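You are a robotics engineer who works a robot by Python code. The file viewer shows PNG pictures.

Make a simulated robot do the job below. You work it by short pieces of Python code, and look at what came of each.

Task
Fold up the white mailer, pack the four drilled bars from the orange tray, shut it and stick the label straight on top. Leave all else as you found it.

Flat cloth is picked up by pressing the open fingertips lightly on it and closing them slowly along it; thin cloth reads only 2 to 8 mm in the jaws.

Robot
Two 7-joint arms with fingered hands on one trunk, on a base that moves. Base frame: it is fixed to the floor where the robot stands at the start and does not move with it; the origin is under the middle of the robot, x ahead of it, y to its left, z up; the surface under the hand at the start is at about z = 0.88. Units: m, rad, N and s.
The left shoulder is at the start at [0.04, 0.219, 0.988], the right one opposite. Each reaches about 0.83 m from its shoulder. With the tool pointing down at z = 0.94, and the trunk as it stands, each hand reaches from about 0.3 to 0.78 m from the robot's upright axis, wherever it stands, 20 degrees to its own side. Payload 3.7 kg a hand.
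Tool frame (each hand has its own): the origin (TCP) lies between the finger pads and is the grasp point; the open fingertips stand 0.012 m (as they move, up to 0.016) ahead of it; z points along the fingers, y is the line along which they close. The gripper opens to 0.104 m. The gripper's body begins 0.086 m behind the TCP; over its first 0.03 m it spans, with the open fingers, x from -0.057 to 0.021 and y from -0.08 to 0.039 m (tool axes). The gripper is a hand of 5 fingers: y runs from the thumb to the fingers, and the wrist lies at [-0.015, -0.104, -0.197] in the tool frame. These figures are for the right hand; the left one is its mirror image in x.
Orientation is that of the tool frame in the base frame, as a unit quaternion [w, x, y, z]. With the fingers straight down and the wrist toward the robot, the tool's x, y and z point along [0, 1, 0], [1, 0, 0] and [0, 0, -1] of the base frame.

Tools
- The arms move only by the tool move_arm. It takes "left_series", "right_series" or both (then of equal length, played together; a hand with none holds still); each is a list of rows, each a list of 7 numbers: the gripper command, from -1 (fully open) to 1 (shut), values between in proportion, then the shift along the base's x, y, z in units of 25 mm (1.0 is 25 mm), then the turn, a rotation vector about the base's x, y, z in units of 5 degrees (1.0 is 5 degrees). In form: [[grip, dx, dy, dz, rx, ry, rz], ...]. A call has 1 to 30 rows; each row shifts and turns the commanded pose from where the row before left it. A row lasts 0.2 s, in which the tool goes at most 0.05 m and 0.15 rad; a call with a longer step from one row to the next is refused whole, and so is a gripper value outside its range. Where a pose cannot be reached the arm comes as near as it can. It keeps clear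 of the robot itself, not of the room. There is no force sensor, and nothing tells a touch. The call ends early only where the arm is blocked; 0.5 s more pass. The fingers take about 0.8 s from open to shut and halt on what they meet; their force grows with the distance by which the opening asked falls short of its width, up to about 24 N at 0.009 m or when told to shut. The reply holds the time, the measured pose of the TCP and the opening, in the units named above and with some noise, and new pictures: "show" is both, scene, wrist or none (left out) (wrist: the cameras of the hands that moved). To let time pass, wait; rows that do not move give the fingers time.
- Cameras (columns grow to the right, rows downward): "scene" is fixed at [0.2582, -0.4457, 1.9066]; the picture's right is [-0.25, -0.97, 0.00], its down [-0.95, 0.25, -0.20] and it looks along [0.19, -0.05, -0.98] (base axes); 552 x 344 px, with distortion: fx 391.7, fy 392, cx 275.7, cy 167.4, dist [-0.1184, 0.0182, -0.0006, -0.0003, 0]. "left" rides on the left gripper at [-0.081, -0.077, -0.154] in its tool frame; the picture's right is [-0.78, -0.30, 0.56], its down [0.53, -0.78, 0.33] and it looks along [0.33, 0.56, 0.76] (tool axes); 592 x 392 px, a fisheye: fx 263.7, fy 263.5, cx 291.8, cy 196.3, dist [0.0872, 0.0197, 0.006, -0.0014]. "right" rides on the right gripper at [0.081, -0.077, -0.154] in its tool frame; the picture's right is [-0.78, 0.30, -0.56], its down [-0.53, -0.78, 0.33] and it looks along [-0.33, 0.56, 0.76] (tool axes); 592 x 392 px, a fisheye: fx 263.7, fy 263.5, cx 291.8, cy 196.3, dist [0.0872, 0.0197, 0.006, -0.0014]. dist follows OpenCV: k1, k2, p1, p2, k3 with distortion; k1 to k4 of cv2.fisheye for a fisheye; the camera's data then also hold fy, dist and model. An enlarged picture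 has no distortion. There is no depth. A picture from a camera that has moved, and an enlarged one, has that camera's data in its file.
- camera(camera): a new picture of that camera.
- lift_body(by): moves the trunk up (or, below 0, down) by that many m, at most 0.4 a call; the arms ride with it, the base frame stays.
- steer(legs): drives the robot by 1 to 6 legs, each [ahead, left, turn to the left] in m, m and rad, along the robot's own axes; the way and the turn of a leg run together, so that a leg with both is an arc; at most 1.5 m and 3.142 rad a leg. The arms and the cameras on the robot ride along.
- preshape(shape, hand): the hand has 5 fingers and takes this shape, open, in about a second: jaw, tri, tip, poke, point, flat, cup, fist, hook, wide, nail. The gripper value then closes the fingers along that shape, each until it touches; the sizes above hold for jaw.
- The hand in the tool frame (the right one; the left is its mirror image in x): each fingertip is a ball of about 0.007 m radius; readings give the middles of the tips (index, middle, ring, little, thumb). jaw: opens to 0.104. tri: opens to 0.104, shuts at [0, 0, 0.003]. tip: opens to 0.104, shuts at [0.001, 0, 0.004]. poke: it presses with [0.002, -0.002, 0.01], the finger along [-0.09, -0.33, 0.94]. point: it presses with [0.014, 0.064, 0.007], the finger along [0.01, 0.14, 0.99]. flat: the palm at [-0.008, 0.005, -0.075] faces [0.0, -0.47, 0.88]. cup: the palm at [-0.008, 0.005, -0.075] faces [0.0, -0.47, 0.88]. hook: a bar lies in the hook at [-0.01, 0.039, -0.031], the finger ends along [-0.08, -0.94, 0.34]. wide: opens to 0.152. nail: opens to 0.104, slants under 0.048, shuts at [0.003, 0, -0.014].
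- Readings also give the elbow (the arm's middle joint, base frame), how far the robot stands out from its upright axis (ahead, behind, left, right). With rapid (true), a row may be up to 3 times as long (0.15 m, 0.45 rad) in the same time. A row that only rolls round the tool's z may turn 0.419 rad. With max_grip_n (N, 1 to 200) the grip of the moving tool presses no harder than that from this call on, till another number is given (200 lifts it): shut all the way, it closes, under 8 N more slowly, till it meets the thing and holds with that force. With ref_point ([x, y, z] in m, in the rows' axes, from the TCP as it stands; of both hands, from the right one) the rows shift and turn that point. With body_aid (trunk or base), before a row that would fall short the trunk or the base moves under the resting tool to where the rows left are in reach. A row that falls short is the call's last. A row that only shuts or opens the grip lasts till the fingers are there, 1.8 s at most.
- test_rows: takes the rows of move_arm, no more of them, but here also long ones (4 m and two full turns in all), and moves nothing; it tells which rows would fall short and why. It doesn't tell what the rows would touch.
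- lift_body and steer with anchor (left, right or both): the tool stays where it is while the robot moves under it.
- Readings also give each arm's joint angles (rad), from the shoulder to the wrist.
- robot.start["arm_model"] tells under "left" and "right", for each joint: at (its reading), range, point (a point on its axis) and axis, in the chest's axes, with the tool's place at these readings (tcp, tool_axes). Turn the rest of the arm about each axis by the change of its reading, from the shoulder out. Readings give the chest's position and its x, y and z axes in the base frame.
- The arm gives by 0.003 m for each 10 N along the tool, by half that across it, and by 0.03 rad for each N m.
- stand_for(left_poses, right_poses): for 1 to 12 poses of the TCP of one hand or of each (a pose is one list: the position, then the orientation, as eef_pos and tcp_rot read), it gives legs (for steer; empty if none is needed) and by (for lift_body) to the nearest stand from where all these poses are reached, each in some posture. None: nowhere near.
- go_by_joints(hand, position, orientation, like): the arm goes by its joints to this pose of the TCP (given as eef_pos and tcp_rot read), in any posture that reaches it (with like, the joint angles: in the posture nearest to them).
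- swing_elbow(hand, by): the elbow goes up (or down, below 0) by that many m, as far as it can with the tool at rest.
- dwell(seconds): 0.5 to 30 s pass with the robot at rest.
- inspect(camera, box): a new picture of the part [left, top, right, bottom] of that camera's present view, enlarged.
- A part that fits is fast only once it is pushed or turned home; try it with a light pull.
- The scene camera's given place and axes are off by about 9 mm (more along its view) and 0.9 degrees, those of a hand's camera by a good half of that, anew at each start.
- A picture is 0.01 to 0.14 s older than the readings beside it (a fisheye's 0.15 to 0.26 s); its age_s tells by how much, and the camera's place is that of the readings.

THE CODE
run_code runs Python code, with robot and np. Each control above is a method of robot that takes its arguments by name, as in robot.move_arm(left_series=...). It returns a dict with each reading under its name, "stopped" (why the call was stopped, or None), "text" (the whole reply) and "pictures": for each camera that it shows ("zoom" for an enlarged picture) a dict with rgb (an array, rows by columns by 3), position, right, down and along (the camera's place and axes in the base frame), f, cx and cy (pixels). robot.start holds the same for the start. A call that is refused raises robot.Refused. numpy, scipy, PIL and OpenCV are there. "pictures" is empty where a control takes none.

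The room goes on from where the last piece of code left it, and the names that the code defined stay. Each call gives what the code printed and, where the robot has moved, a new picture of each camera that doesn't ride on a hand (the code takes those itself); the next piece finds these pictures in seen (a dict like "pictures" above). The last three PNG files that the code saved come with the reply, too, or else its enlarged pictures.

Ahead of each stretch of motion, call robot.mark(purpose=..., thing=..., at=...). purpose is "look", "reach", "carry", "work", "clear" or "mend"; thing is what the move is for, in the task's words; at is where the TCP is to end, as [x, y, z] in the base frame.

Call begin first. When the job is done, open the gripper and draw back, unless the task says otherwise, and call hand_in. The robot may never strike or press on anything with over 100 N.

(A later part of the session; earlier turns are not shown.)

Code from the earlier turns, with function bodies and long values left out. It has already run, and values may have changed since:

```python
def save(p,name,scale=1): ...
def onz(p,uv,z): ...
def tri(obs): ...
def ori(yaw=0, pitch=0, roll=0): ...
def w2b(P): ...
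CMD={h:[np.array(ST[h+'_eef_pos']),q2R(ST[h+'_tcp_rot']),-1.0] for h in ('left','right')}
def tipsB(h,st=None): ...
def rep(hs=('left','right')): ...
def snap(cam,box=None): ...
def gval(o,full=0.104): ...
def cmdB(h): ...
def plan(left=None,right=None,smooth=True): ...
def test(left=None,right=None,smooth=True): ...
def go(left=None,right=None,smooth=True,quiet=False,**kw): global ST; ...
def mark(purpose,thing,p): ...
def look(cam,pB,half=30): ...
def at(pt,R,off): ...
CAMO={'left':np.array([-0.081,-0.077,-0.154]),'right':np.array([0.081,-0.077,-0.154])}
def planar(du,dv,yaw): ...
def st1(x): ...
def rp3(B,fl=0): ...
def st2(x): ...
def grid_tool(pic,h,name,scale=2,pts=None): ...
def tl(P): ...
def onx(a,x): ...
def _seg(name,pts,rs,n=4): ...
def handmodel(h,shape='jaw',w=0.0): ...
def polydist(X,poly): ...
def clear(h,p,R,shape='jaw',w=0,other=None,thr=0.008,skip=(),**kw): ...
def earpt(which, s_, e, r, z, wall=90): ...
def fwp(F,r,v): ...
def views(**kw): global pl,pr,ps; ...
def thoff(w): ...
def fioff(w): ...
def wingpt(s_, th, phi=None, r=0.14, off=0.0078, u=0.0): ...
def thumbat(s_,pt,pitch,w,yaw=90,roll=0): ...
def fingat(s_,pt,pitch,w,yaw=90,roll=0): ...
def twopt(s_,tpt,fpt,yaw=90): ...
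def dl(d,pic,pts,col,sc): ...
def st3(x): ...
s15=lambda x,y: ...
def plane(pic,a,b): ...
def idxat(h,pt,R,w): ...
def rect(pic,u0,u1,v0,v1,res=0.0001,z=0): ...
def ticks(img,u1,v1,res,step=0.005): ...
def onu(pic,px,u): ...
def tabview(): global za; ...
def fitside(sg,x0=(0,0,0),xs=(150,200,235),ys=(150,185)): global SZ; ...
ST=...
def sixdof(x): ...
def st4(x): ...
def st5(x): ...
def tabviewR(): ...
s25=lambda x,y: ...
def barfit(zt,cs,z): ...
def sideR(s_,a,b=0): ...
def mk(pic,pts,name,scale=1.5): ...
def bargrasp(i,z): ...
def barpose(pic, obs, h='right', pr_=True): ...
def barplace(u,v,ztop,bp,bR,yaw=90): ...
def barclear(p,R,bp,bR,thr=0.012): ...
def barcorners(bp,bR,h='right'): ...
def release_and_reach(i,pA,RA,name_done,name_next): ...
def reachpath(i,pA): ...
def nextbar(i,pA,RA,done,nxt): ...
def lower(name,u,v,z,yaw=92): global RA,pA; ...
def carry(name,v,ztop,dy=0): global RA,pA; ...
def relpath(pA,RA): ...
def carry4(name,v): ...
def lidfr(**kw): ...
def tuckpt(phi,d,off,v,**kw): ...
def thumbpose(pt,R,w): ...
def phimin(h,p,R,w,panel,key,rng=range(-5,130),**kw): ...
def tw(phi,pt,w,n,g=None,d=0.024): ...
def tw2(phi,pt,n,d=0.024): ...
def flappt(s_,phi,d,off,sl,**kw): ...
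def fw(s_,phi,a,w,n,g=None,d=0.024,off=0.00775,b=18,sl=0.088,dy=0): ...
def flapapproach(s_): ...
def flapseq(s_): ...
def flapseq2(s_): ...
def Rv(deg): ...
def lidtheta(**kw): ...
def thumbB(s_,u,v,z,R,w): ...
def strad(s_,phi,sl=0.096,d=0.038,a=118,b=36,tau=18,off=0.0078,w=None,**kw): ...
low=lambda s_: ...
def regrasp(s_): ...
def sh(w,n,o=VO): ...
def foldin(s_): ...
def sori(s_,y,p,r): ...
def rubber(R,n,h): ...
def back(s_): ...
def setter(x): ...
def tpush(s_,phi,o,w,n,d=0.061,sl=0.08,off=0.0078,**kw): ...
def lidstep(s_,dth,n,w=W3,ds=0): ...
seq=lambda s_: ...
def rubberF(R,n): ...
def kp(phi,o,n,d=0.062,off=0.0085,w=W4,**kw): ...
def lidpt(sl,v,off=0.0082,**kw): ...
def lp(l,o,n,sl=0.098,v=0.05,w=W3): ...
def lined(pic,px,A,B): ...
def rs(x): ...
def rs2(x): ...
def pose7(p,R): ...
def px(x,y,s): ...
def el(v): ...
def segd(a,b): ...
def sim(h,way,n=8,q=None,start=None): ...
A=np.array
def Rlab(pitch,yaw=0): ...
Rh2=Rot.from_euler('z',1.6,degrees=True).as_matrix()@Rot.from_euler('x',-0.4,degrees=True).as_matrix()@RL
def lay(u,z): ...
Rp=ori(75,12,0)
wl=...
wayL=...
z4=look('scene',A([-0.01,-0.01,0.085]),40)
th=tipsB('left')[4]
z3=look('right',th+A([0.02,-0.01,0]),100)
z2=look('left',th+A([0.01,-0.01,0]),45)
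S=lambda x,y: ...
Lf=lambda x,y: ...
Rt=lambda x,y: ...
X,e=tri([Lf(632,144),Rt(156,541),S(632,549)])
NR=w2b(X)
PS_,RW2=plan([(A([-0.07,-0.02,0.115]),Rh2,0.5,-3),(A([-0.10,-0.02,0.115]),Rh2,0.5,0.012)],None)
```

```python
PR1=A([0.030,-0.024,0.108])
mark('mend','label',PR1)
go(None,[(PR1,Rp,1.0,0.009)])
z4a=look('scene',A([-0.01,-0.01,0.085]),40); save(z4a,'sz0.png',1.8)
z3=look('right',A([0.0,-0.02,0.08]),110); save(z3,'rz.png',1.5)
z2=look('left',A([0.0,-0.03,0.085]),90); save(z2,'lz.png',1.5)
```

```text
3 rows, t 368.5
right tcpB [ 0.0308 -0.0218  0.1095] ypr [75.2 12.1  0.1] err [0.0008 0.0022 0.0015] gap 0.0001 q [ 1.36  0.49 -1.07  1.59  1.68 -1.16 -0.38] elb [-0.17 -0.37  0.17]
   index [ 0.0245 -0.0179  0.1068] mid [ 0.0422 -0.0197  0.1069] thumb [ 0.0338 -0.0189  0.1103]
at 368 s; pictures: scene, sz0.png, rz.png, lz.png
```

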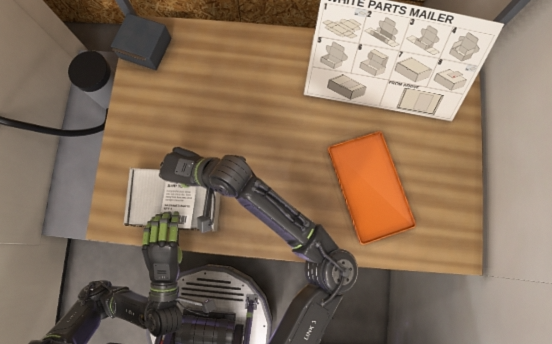

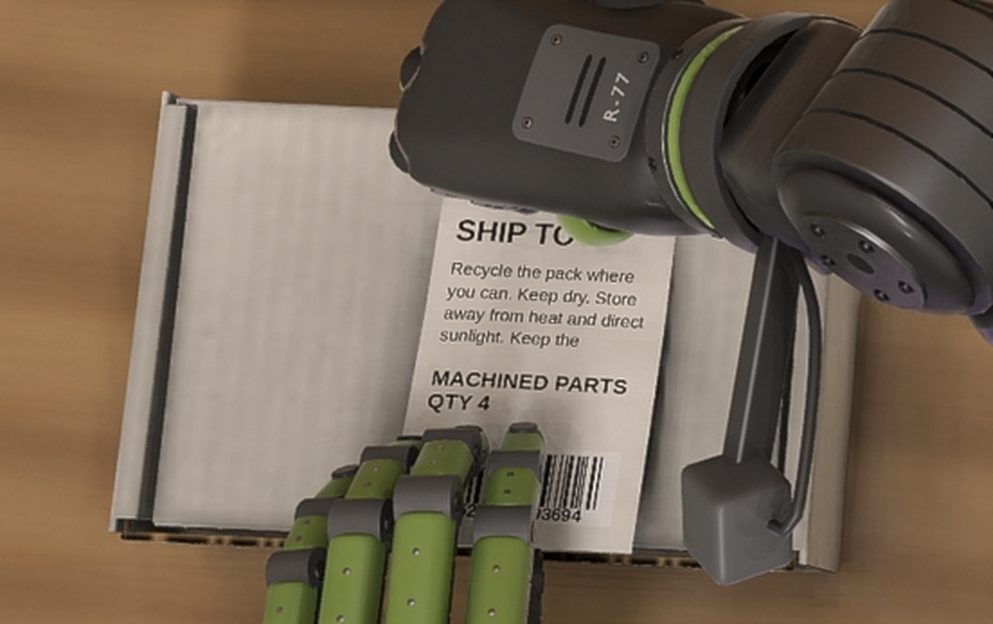

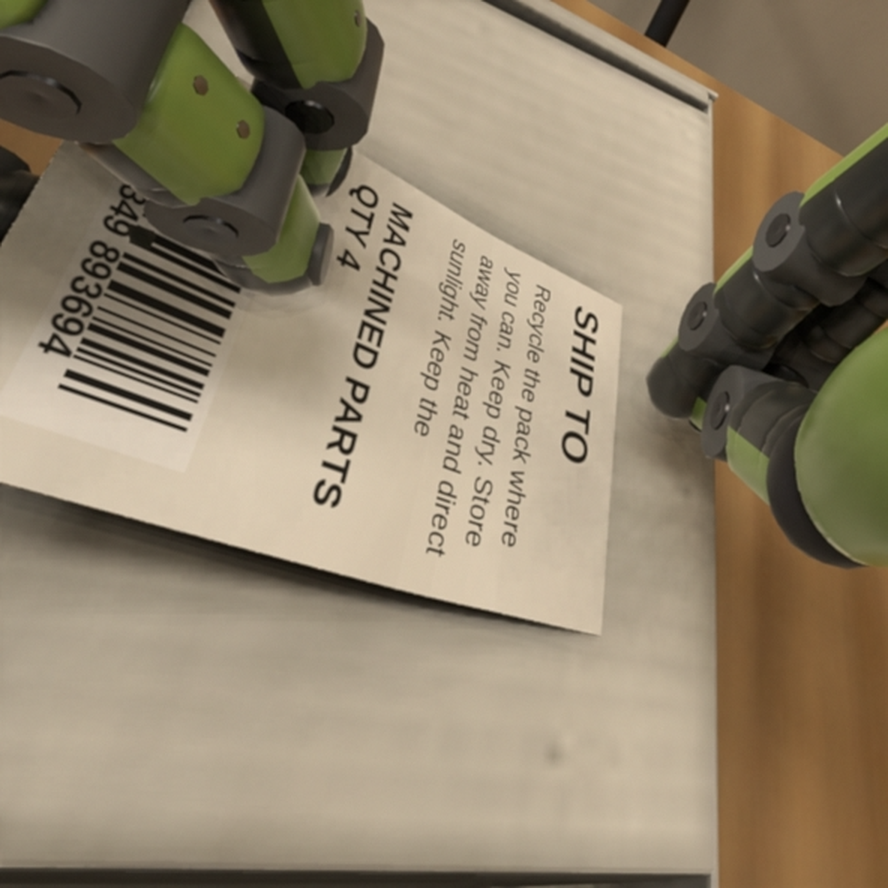

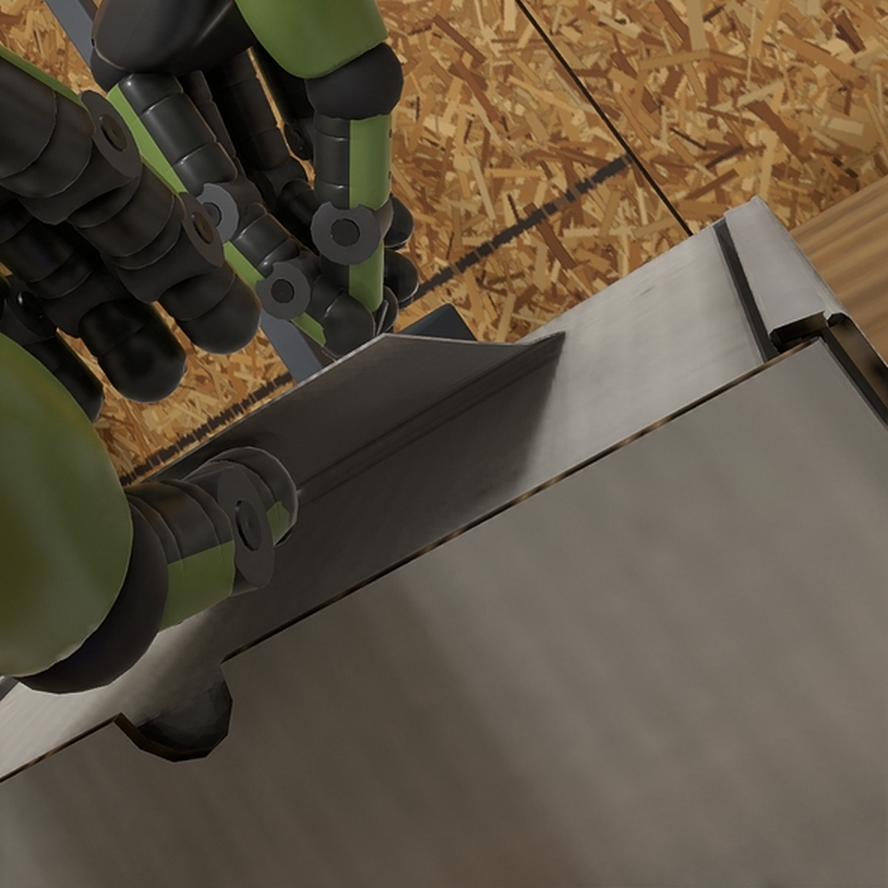

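```python
for i in range(3):
    r=robot.camera(camera='left')
    print([k for k in r.keys()][:30] if i==0 else '')
    if 'left_fingertips' in r: print(np.array(r['left_fingertips'])[[0,4]],r['left_finger_gap'])
print(np.array(ST['left_fingertips']));rep(('left',))
th=tipsB('left')[4]
z3=look('right',th+A([0.005,-0.0,0.005]),40); save(z3,'rz.png',1.5)
z2=look('left',th+A([0.003,0,0.003]),33); save(z2,'lz.png',1.5)
```

```text
['stopped', 'text', 'taken', 'pictures']


[[-0.0057  0.0146  0.0039]
 [ 0.0106  0.0156  0.0045]
 [ 0.0267  0.0144  0.0004]
 [ 0.0421  0.018  -0.0116]
 [-0.0006 -0.0162  0.0016]]
left tcpB [-0.0683 -0.0195  0.1111] ypr [ 1.2 62.   2.1] err [-0.0003  0.0005  0.0001] gap 0.0174 q [ 0.39  0.1  -1.23  2.32 -1.21 -1.54  0.81] elb [-0.29  0.22 -0.07]
   index [-0.0579 -0.0254  0.1219] mid [-0.0572 -0.0091  0.1231] thumb [-0.0745 -0.0197  0.096 ]
at 368 s; pictures: rz.png, lz.png
```

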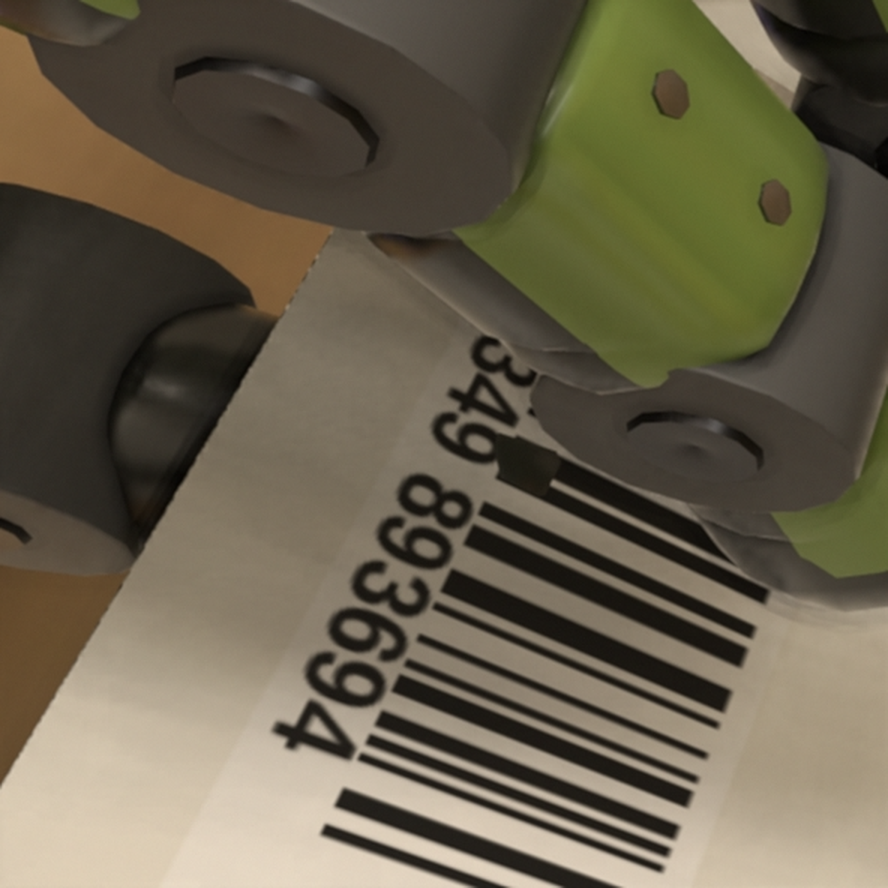

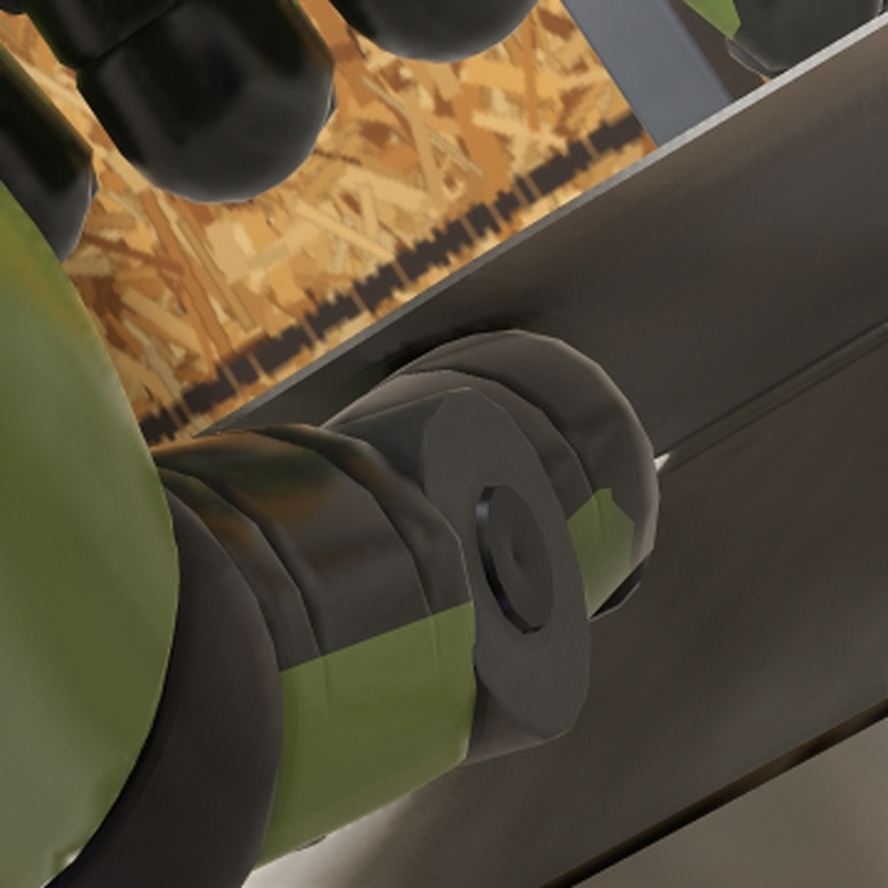

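```python
zr=snap('right'); save(zr,'r.png',2)
z3=look('right',A([-0.01,-0.02,0.08]),150); save(z3,'rz.png',1.5)
Rf=ori(85,8,0)
sim('right',[(A([0.02,-0.11,0.125]),Rf),(A([0.01,-0.12,0.055]),Rf)]);
```

```text
[ 0.02  -0.11   0.125] [ 1.38  0.62 -1.    1.51  1.88 -1.4  -0.68] e 0.0000 m 0.60 elb [-0.19 -0.41  0.19] wr [ 0.02 -0.24  0.31] table dist 0.179
[ 0.01  -0.12   0.055] [ 1.23  0.69 -1.03  1.59  1.84 -1.3  -0.75] e 0.0001 m 0.62 elb [-0.21 -0.42  0.15] wr [ 0.01 -0.25  0.24] table dist 0.169
at 368 s; pictures: r.png, rz.png
```

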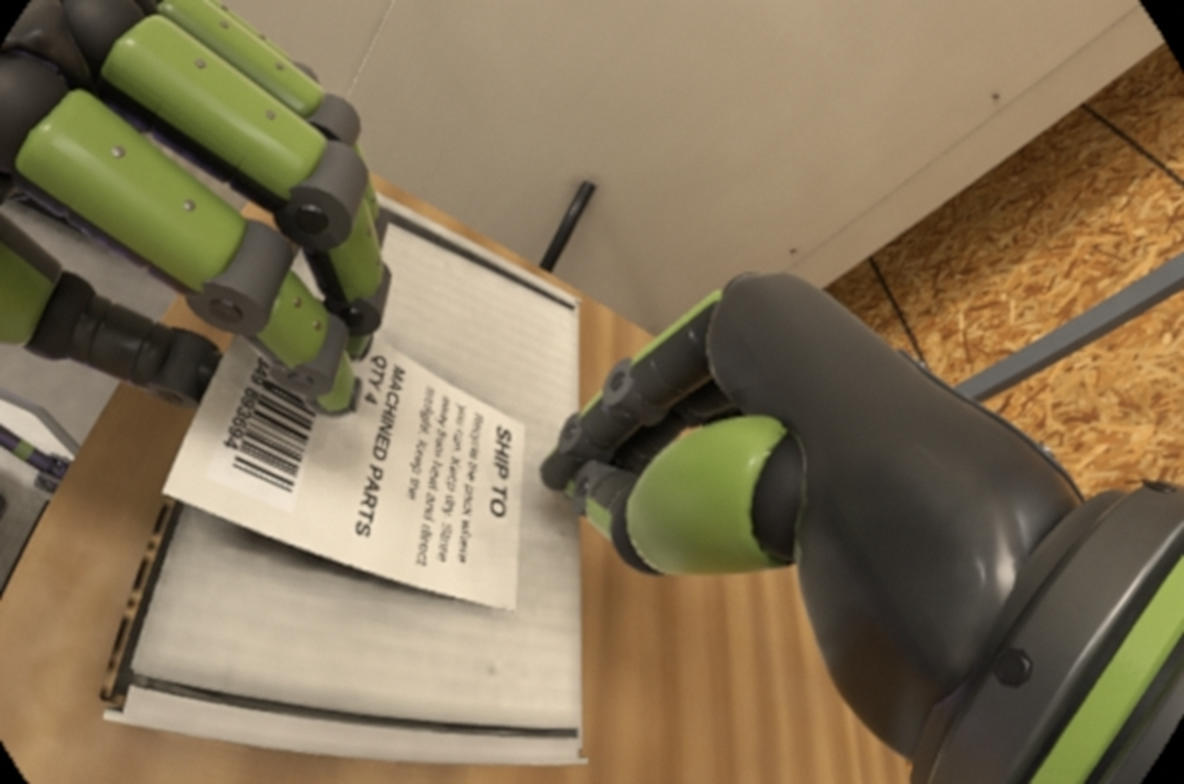

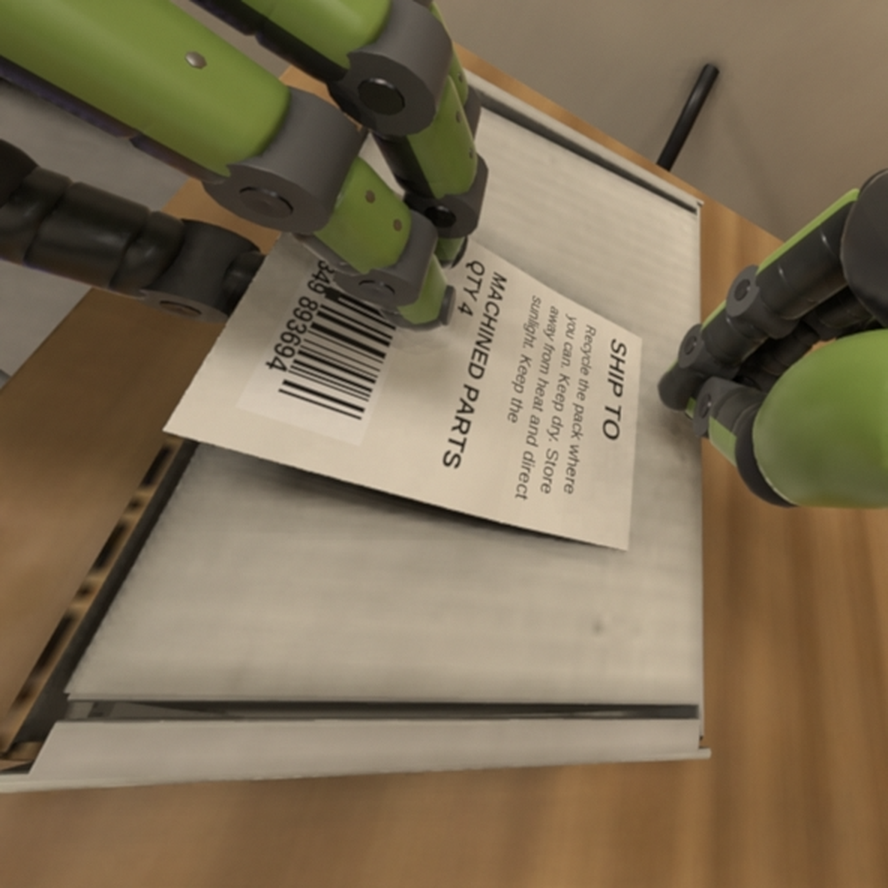

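```python
def on(p,x,y,s,z): return w2b(onz(p,px(x,y,s),0.882+z)[0])
a=on(z3,640,337,1.5,0.079);b=on(z3,626,549,1.5,0.079);c=on(z3,697,213,1.5,0.079);d=on(z3,698,705,1.5,0.079);f=on(z3,66,694,1.5,0.0765)
print(a,b,c,d,f)
print('label edge',el(a-b),'lid back',el(c-d),'lid side',el(d-f))
n=(c-d)/np.linalg.norm(c-d);t=A([n[1],-n[0],0])
print('gap',(d-a)@t,(d-b)@t,'v rel',((a+b)/2-(c+d)/2)@n)
```

```text
[0.0276 0.0144 0.079 ] [ 0.026  -0.0601  0.079 ] [0.0563 0.0952 0.079 ] [ 0.0514 -0.0982  0.079 ] [-0.0799 -0.0942  0.0765]
label edge (np.float64(0.0), np.float64(88.7), np.float64(0.0745)) lid back (np.float64(0.0), np.float64(88.5), np.float64(0.1934)) lid side (np.float64(1.1), np.float64(-1.7), np.float64(0.1314))
gap 0.026659960863347723 0.026420329378057175 v rel -0.022021754066944225
at 368 s; pictures: none, as the robot has not moved
```

```python
pC=w2b(CMD['left'][0]);g=gval(0.016)
PL2=pC+0.0165*t
PF0=A([0.012,-0.115,0.122])
mark('mend','label',PL2)
go([(PL2,Rh2,g,0.0035)],[(PF0,Rf,1.0,0.02)])
z3=look('right',A([-0.01,-0.02,0.08]),120); save(z3,'rz.png',1.5)
z2=look('left',A([0.0,-0.03,0.085]),90); save(z2,'lz.png',1.5)
z4=look('scene',A([-0.01,-0.01,0.085]),40); save(z4,'sz.png',1.8)
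print(np.array(ST['left_fingertips'])[4])
```

```text
5 rows, t 370.1
left tcpB [-0.0512 -0.0213  0.1105] ypr [ 1.3 62.1  2.1] err [ 0.0004 -0.0009 -0.0005] gap 0.0165 q [ 0.41  0.11 -1.19  2.29 -1.16 -1.51  0.84] elb [-0.28  0.23 -0.06]
   index [-0.0407 -0.0272  0.1214] mid [-0.0401 -0.0109  0.1226] thumb [-0.0558 -0.0206  0.0945]
right tcpB [ 0.0135 -0.1136  0.1236] ypr [85.5  8.2  0.3] err [0.0015 0.0014 0.0016] gap 0.0001 q [ 1.37  0.63 -1.    1.53  1.89 -1.4  -0.67] elb [-0.19 -0.41  0.18]
   index [ 0.0067 -0.1111  0.1208] mid [ 0.0244 -0.1097  0.1206] thumb [ 0.016  -0.1102  0.1242]
[ 0.0002 -0.0163  0.0034]
at 370 s; pictures: scene, rz.png, lz.png, sz.png
```

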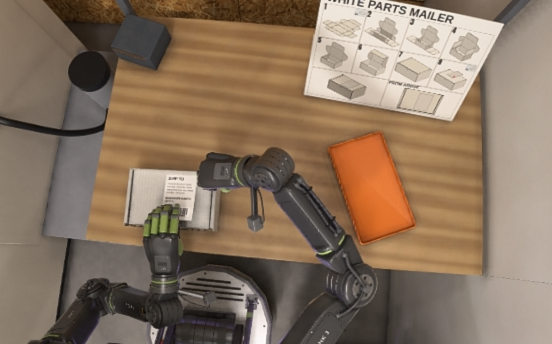

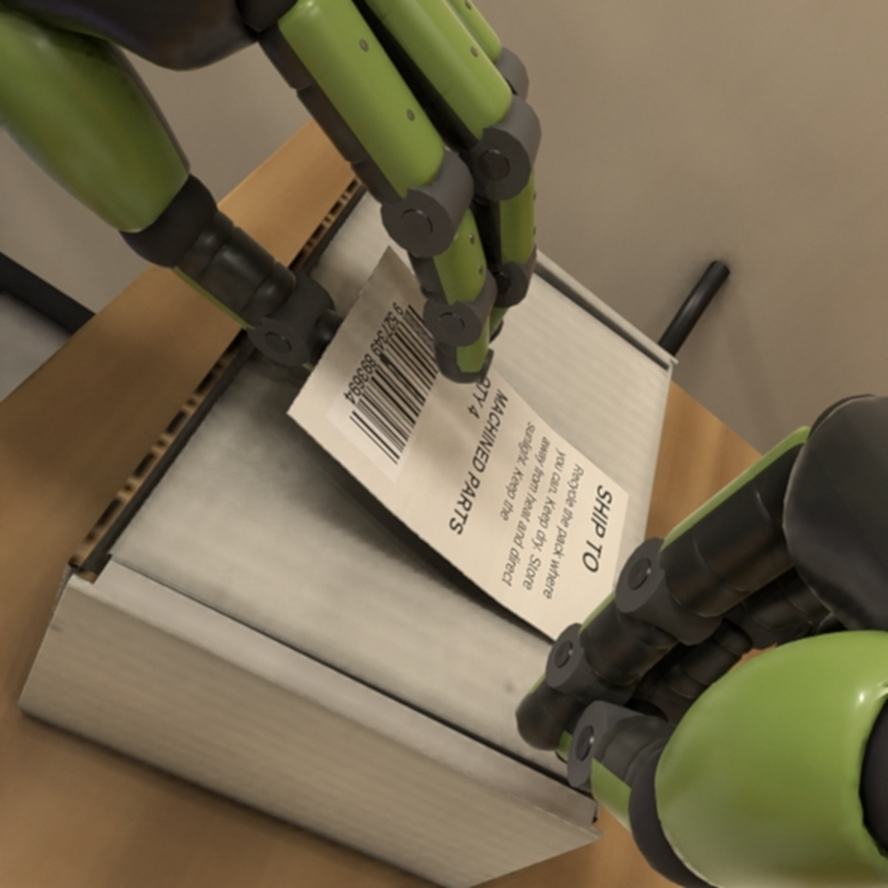

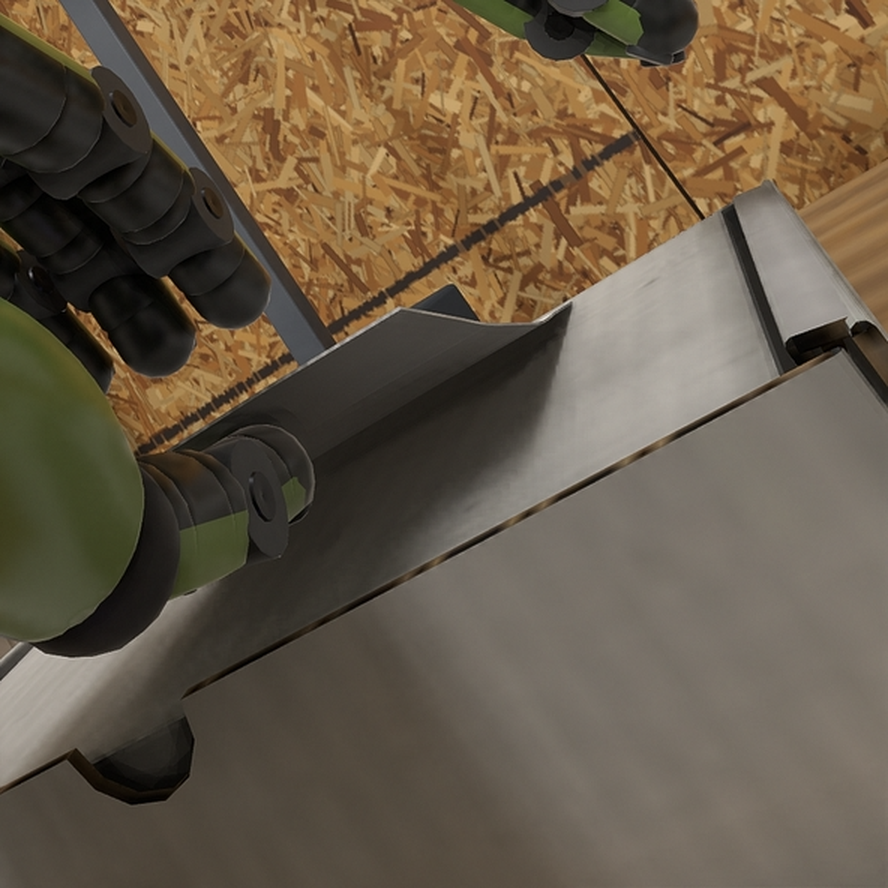

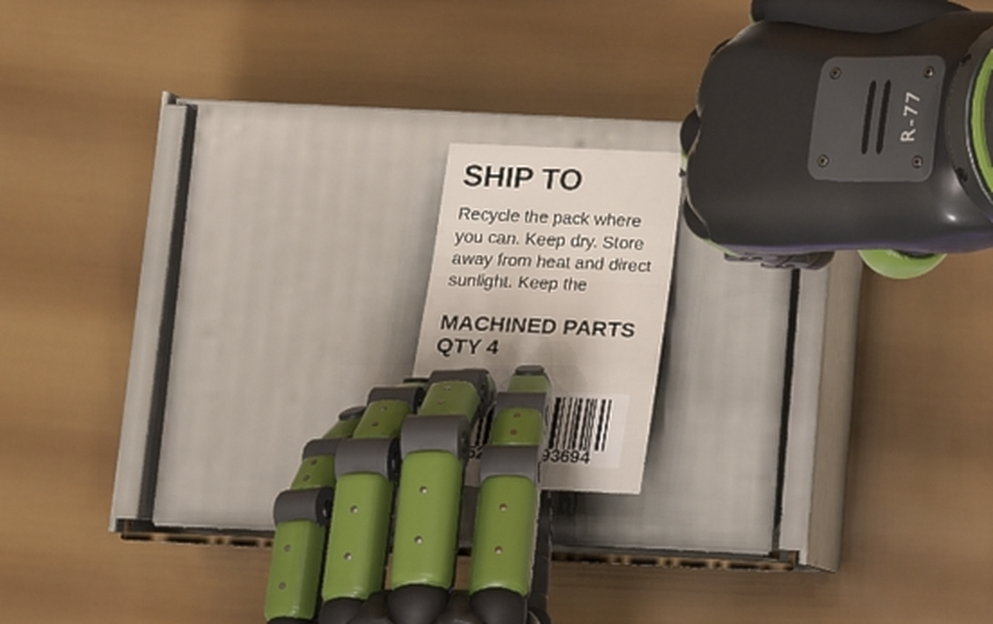

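```python
mark('work','label',A([0.012,-0.12,0.055]))
ST=robot.preshape(shape='flat',hand='right');CMD['right'][2]=-1.0
print(np.array(ST['right_fingertips']),ST['right_finger_gap']);rep(('right',));print(tipsB('right'))
zr=snap('right'); save(zr,'r.png',2)
zl=snap('left'); save(zl,'l.png',2)
z4=look('scene',A([0.0,-0.06,0.1]),50); save(z4,'sz.png',1.8)
```

```text
[[ 0.0111  0.092  -0.02  ]
 [-0.011   0.1017 -0.0142]
 [-0.0326  0.0941 -0.0205]
 [-0.0568  0.0692 -0.0303]
 [ 0.0443  0.0551 -0.0448]] 0.0959
right tcpB [ 0.0135 -0.1133  0.1239] ypr [85.4  8.1  0.4] err [0.0015 0.0017 0.0019] gap 0.0959 q [ 1.37  0.63 -1.    1.53  1.89 -1.4  -0.67] elb [-0.19 -0.41  0.18]
   index [ 0.0098 -0.0244  0.1567] mid [ 0.0326 -0.0158  0.1522] thumb [-0.0264 -0.0617  0.1763]
[[ 0.0098 -0.0244  0.1567]
 [ 0.0326 -0.0158  0.1522]
 [ 0.0535 -0.026   0.1572]
 [ 0.0756 -0.0539  0.1632]
 [-0.0264 -0.0617  0.1763]]
at 371 s; pictures: scene, r.png, l.png, sz.png
```

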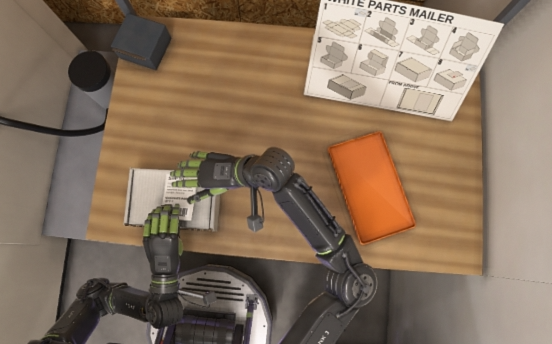

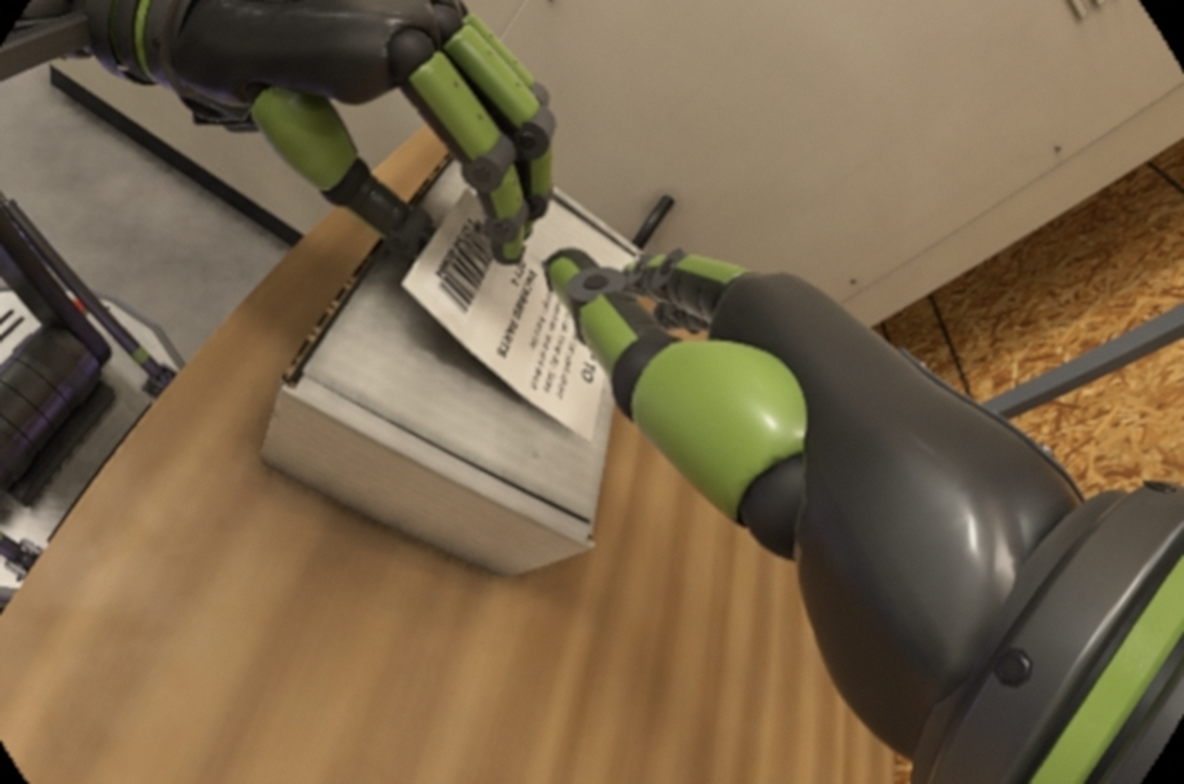

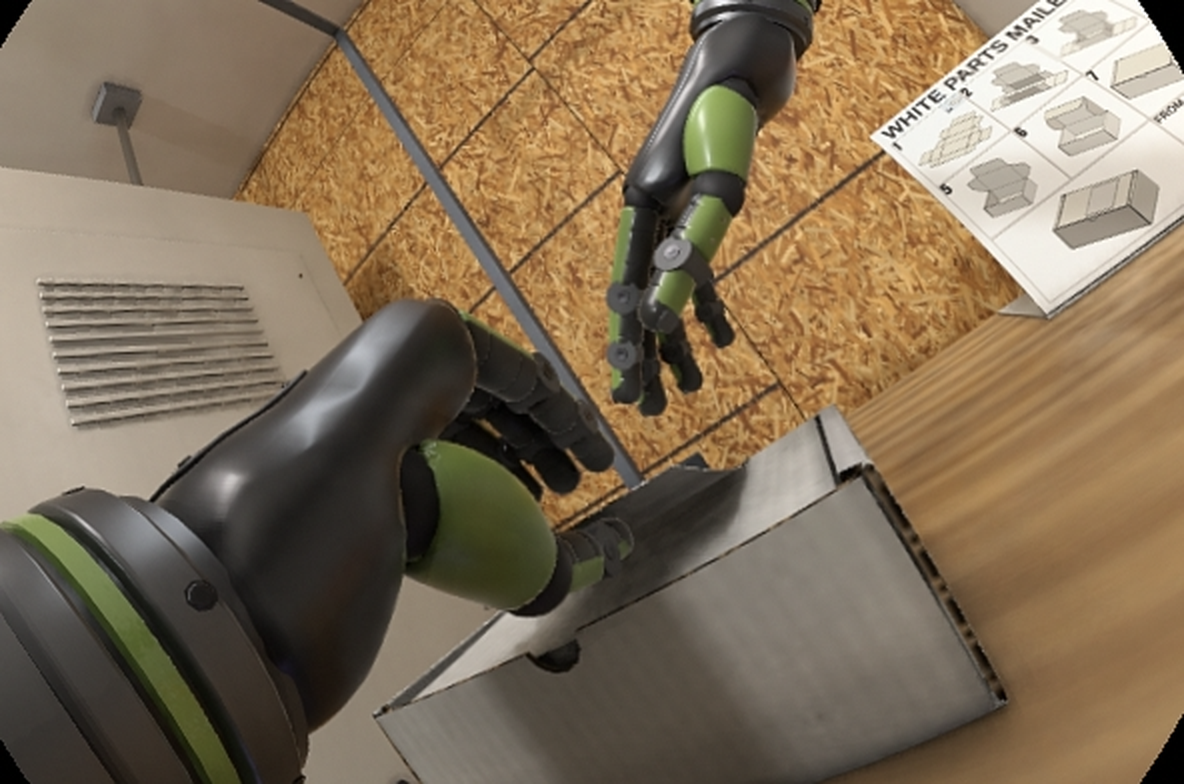

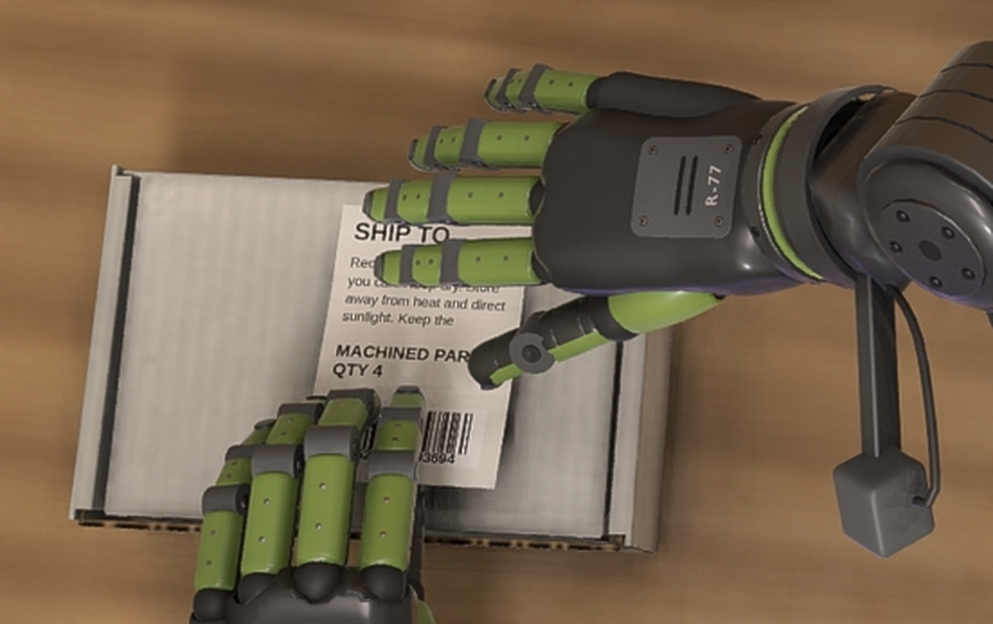

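```python
FTip=np.array(ST['right_fingertips'])
for nm,l_,s_ in (('pip',(622,297),(450,266)),('dip',(622,355),(408,268))):
    X,e=tri([(zl,px(*l_,2)),(z4,px(*s_,1.8))]);print(nm,w2b(X),e)
Rf2=ori(92,11,-7)
PF=at(A([0.0135,-0.026,0.0868]),Rf2,FTip[0])
print(PF);print(PF+FTip@Rf2.T);print('cam',PF+Rf2@CAMO['right'])
sim('right',[(PF+A([0,0,0.015]),Rf2),(PF-A([0,0,0.008]),Rf2)]);
test(None,[(PF+A([0,0,0.012]),Rf2,-1,0.02),(PF-A([0,0,0.005]),Rf2,-1,0.005)]);
```

```text
pip [ 0.0073 -0.057   0.1784] [np.float64(0.0038160692265955956), np.float64(0.0038160692265955224)]
dip [ 0.01   -0.0388  0.1579] [np.float64(0.0056947446323707), np.float64(0.005694744632370752)]
[ 0.0321 -0.1119  0.0512]
[[ 0.0135 -0.026   0.0868]
 [ 0.0355 -0.0146  0.0857]
 [ 0.0567 -0.0225  0.093 ]
 [ 0.081  -0.048   0.1008]
 [-0.0201 -0.0682  0.0999]]
cam [-0.0612 -0.2202  0.1768]
[ 0.032 -0.112  0.066] [ 1.23  0.64 -0.99  1.5   1.87 -1.31 -0.97] e 0.0001 m 0.62 elb [-0.2  -0.41  0.15] wr [ 0.03 -0.25  0.24] table dist 0.165
[ 0.032 -0.112  0.043] [ 1.19  0.64 -1.    1.5   1.85 -1.28 -1.  ] e 0.0000 m 0.70 elb [-0.2  -0.41  0.14] wr [ 0.03 -0.25  0.22] table dist 0.155
7 rows: every row is in reach
right fingertips at the last pose, as now bent (base frame): [[0.45, -0.267, 0.965], [0.474, -0.262, 0.963], [0.493, -0.275, 0.97], [0.509, -0.305, 0.978], [0.406, -0.3, 0.978]]
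at 371 s; pictures: scene
```

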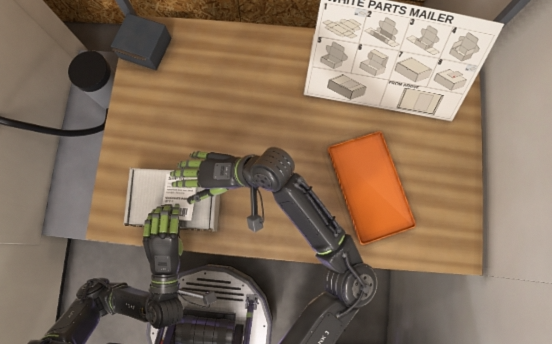

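```python
PFc=PF-A([0.0012,0.0015,0.0015])
mark('work','label',PF)
go(None,[(PFc+A([0,0,0.012]),Rf2,-1,0.02),(PFc-A([0,0,0.006]),Rf2,-1,0.005),(PFc-A([0,0,0.006]),Rf2,-1,-2)])
print(np.array(ST['right_fingertips'])-FTip);print(tipsB('right'));print('L thumb',np.array(ST['left_fingertips'])[4]);rep(('left',))
z3=look('right',A([-0.01,-0.02,0.08]),100); save(z3,'rz.png',1.5)
z2=look('left',A([0.0,-0.03,0.085]),90); save(z2,'lz.png',1.5)
z4=look('scene',A([-0.01,-0.01,0.085]),40); save(z4,'sz.png',1.8)
```

```text
9 rows, t 373.4
right tcpB [ 0.0304 -0.1103  0.0449] ypr [91.9 11.  -6.8] err [-0.0005  0.0031  0.0012] gap 0.0959 q [ 1.2   0.64 -1.01  1.51  1.85 -1.28 -0.99] elb [-0.2  -0.41  0.14]
   index [ 0.0096 -0.022   0.086 ] mid [ 0.0314 -0.009   0.0873] thumb [-0.0143 -0.0634  0.0972]
[[ 0.0017  0.0035 -0.0051]
 [ 0.0016  0.0056 -0.0073]
 [-0.0007  0.0034 -0.004 ]
 [ 0.0012  0.0077 -0.0056]
 [-0.0077  0.0033 -0.0019]]
[[ 0.0096 -0.022   0.086 ]
 [ 0.0314 -0.009   0.0873]
 [ 0.0553 -0.0184  0.0912]
 [ 0.0774 -0.0401  0.101 ]
 [-0.0143 -0.0634  0.0972]]
L thumb [ 0.0006 -0.0167  0.0031]
left tcpB [-0.0509 -0.0213  0.1103] ypr [ 1.3 62.1  2.1] err [ 0.0006 -0.0009 -0.0007] gap 0.0175 q [ 0.4   0.11 -1.19  2.29 -1.17 -1.5   0.84] elb [-0.28  0.22 -0.06]
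   index [-0.0405 -0.0272  0.1212] mid [-0.0399 -0.0109  0.1224] thumb [-0.056  -0.0203  0.0941]
at 373 s; pictures: scene, rz.png, lz.png, sz.png
```

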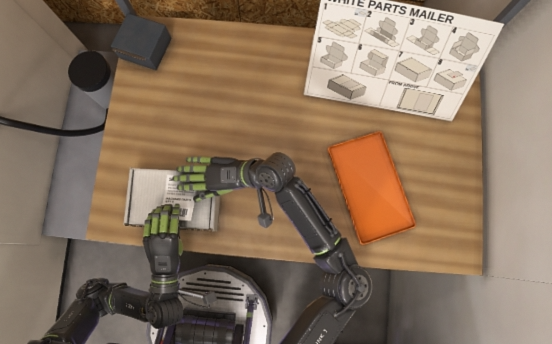

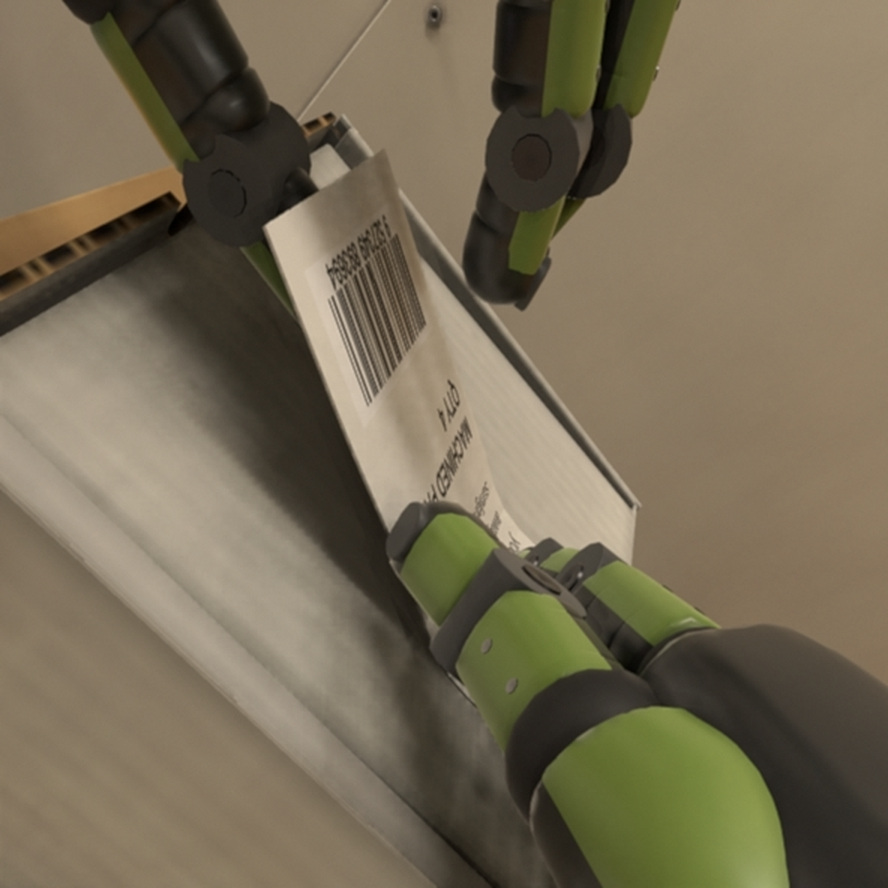

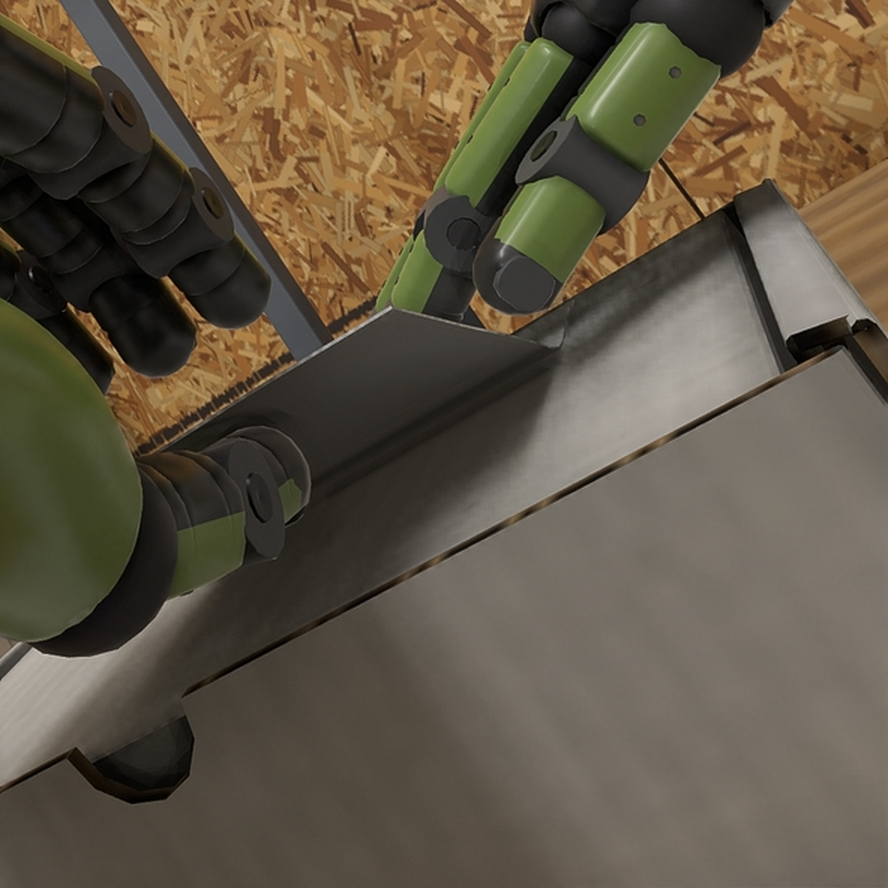

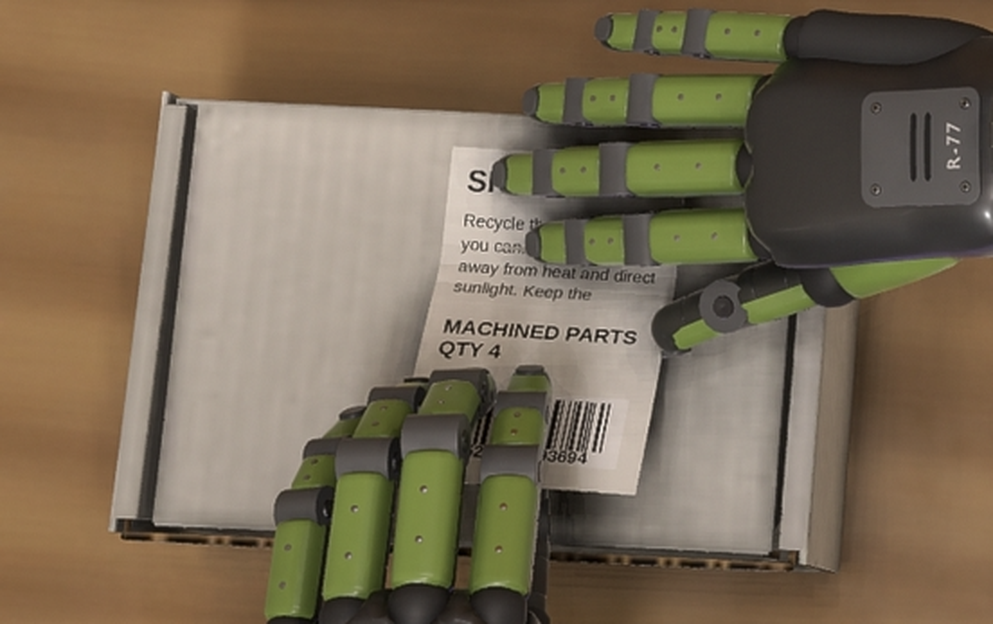

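```python
FT1=np.array(ST['right_fingertips']);pR,RR,_=cmdB('right')
mid=(FT1[0]+FT1[1])/2;pm=pR+RR@mid
Rf3=ori(92,5,-5)
PF3=at(pm+A([0,-0.002,-0.008]),Rf3,mid);print(PF3+FT1@Rf3.T)
mark('work','label',PF3)
go(None,[(PF3,Rf3,-1,-4),(PF3,Rf3,-1,-2)])
print(np.array(ST['right_fingertips'])-FT1);print(tipsB('right'))
z2=look('left',A([0.0,-0.03,0.085]),90); save(z2,'lz.png',1.5)
z4=look('scene',A([-0.01,-0.01,0.085]),40); save(z4,'sz.png',1.8)
```

```text
[[ 0.0098 -0.027   0.0777]
 [ 0.0317 -0.0142  0.0771]
 [ 0.0556 -0.0234  0.0813]
 [ 0.0777 -0.0441  0.0928]
 [-0.0142 -0.0667  0.0939]]
6 rows, t 375.1
right tcpB [ 0.029  -0.1157  0.05  ] ypr [92.   6.  -4.9] err [0.0003 0.0037 0.0043] gap 0.0002 q [ 1.26  0.62 -1.04  1.5   1.82 -1.35 -0.92] elb [-0.2  -0.41  0.16]
   index [ 0.0114 -0.0224  0.0841] mid [ 0.0333 -0.0098  0.0843] thumb [-0.0174 -0.0654  0.0992]
[[-0.0015  0.0015 -0.0001]
 [-0.0016  0.0013 -0.0007]
 [ 0.      0.      0.    ]
 [ 0.      0.      0.    ]
 [ 0.0036 -0.0012 -0.0004]]
[[ 0.0114 -0.0224  0.0841]
 [ 0.0333 -0.0098  0.0843]
 [ 0.0558 -0.0203  0.0873]
 [ 0.078  -0.0412  0.0984]
 [-0.0174 -0.0654  0.0992]]
at 375 s; pictures: scene, lz.png, sz.png
```

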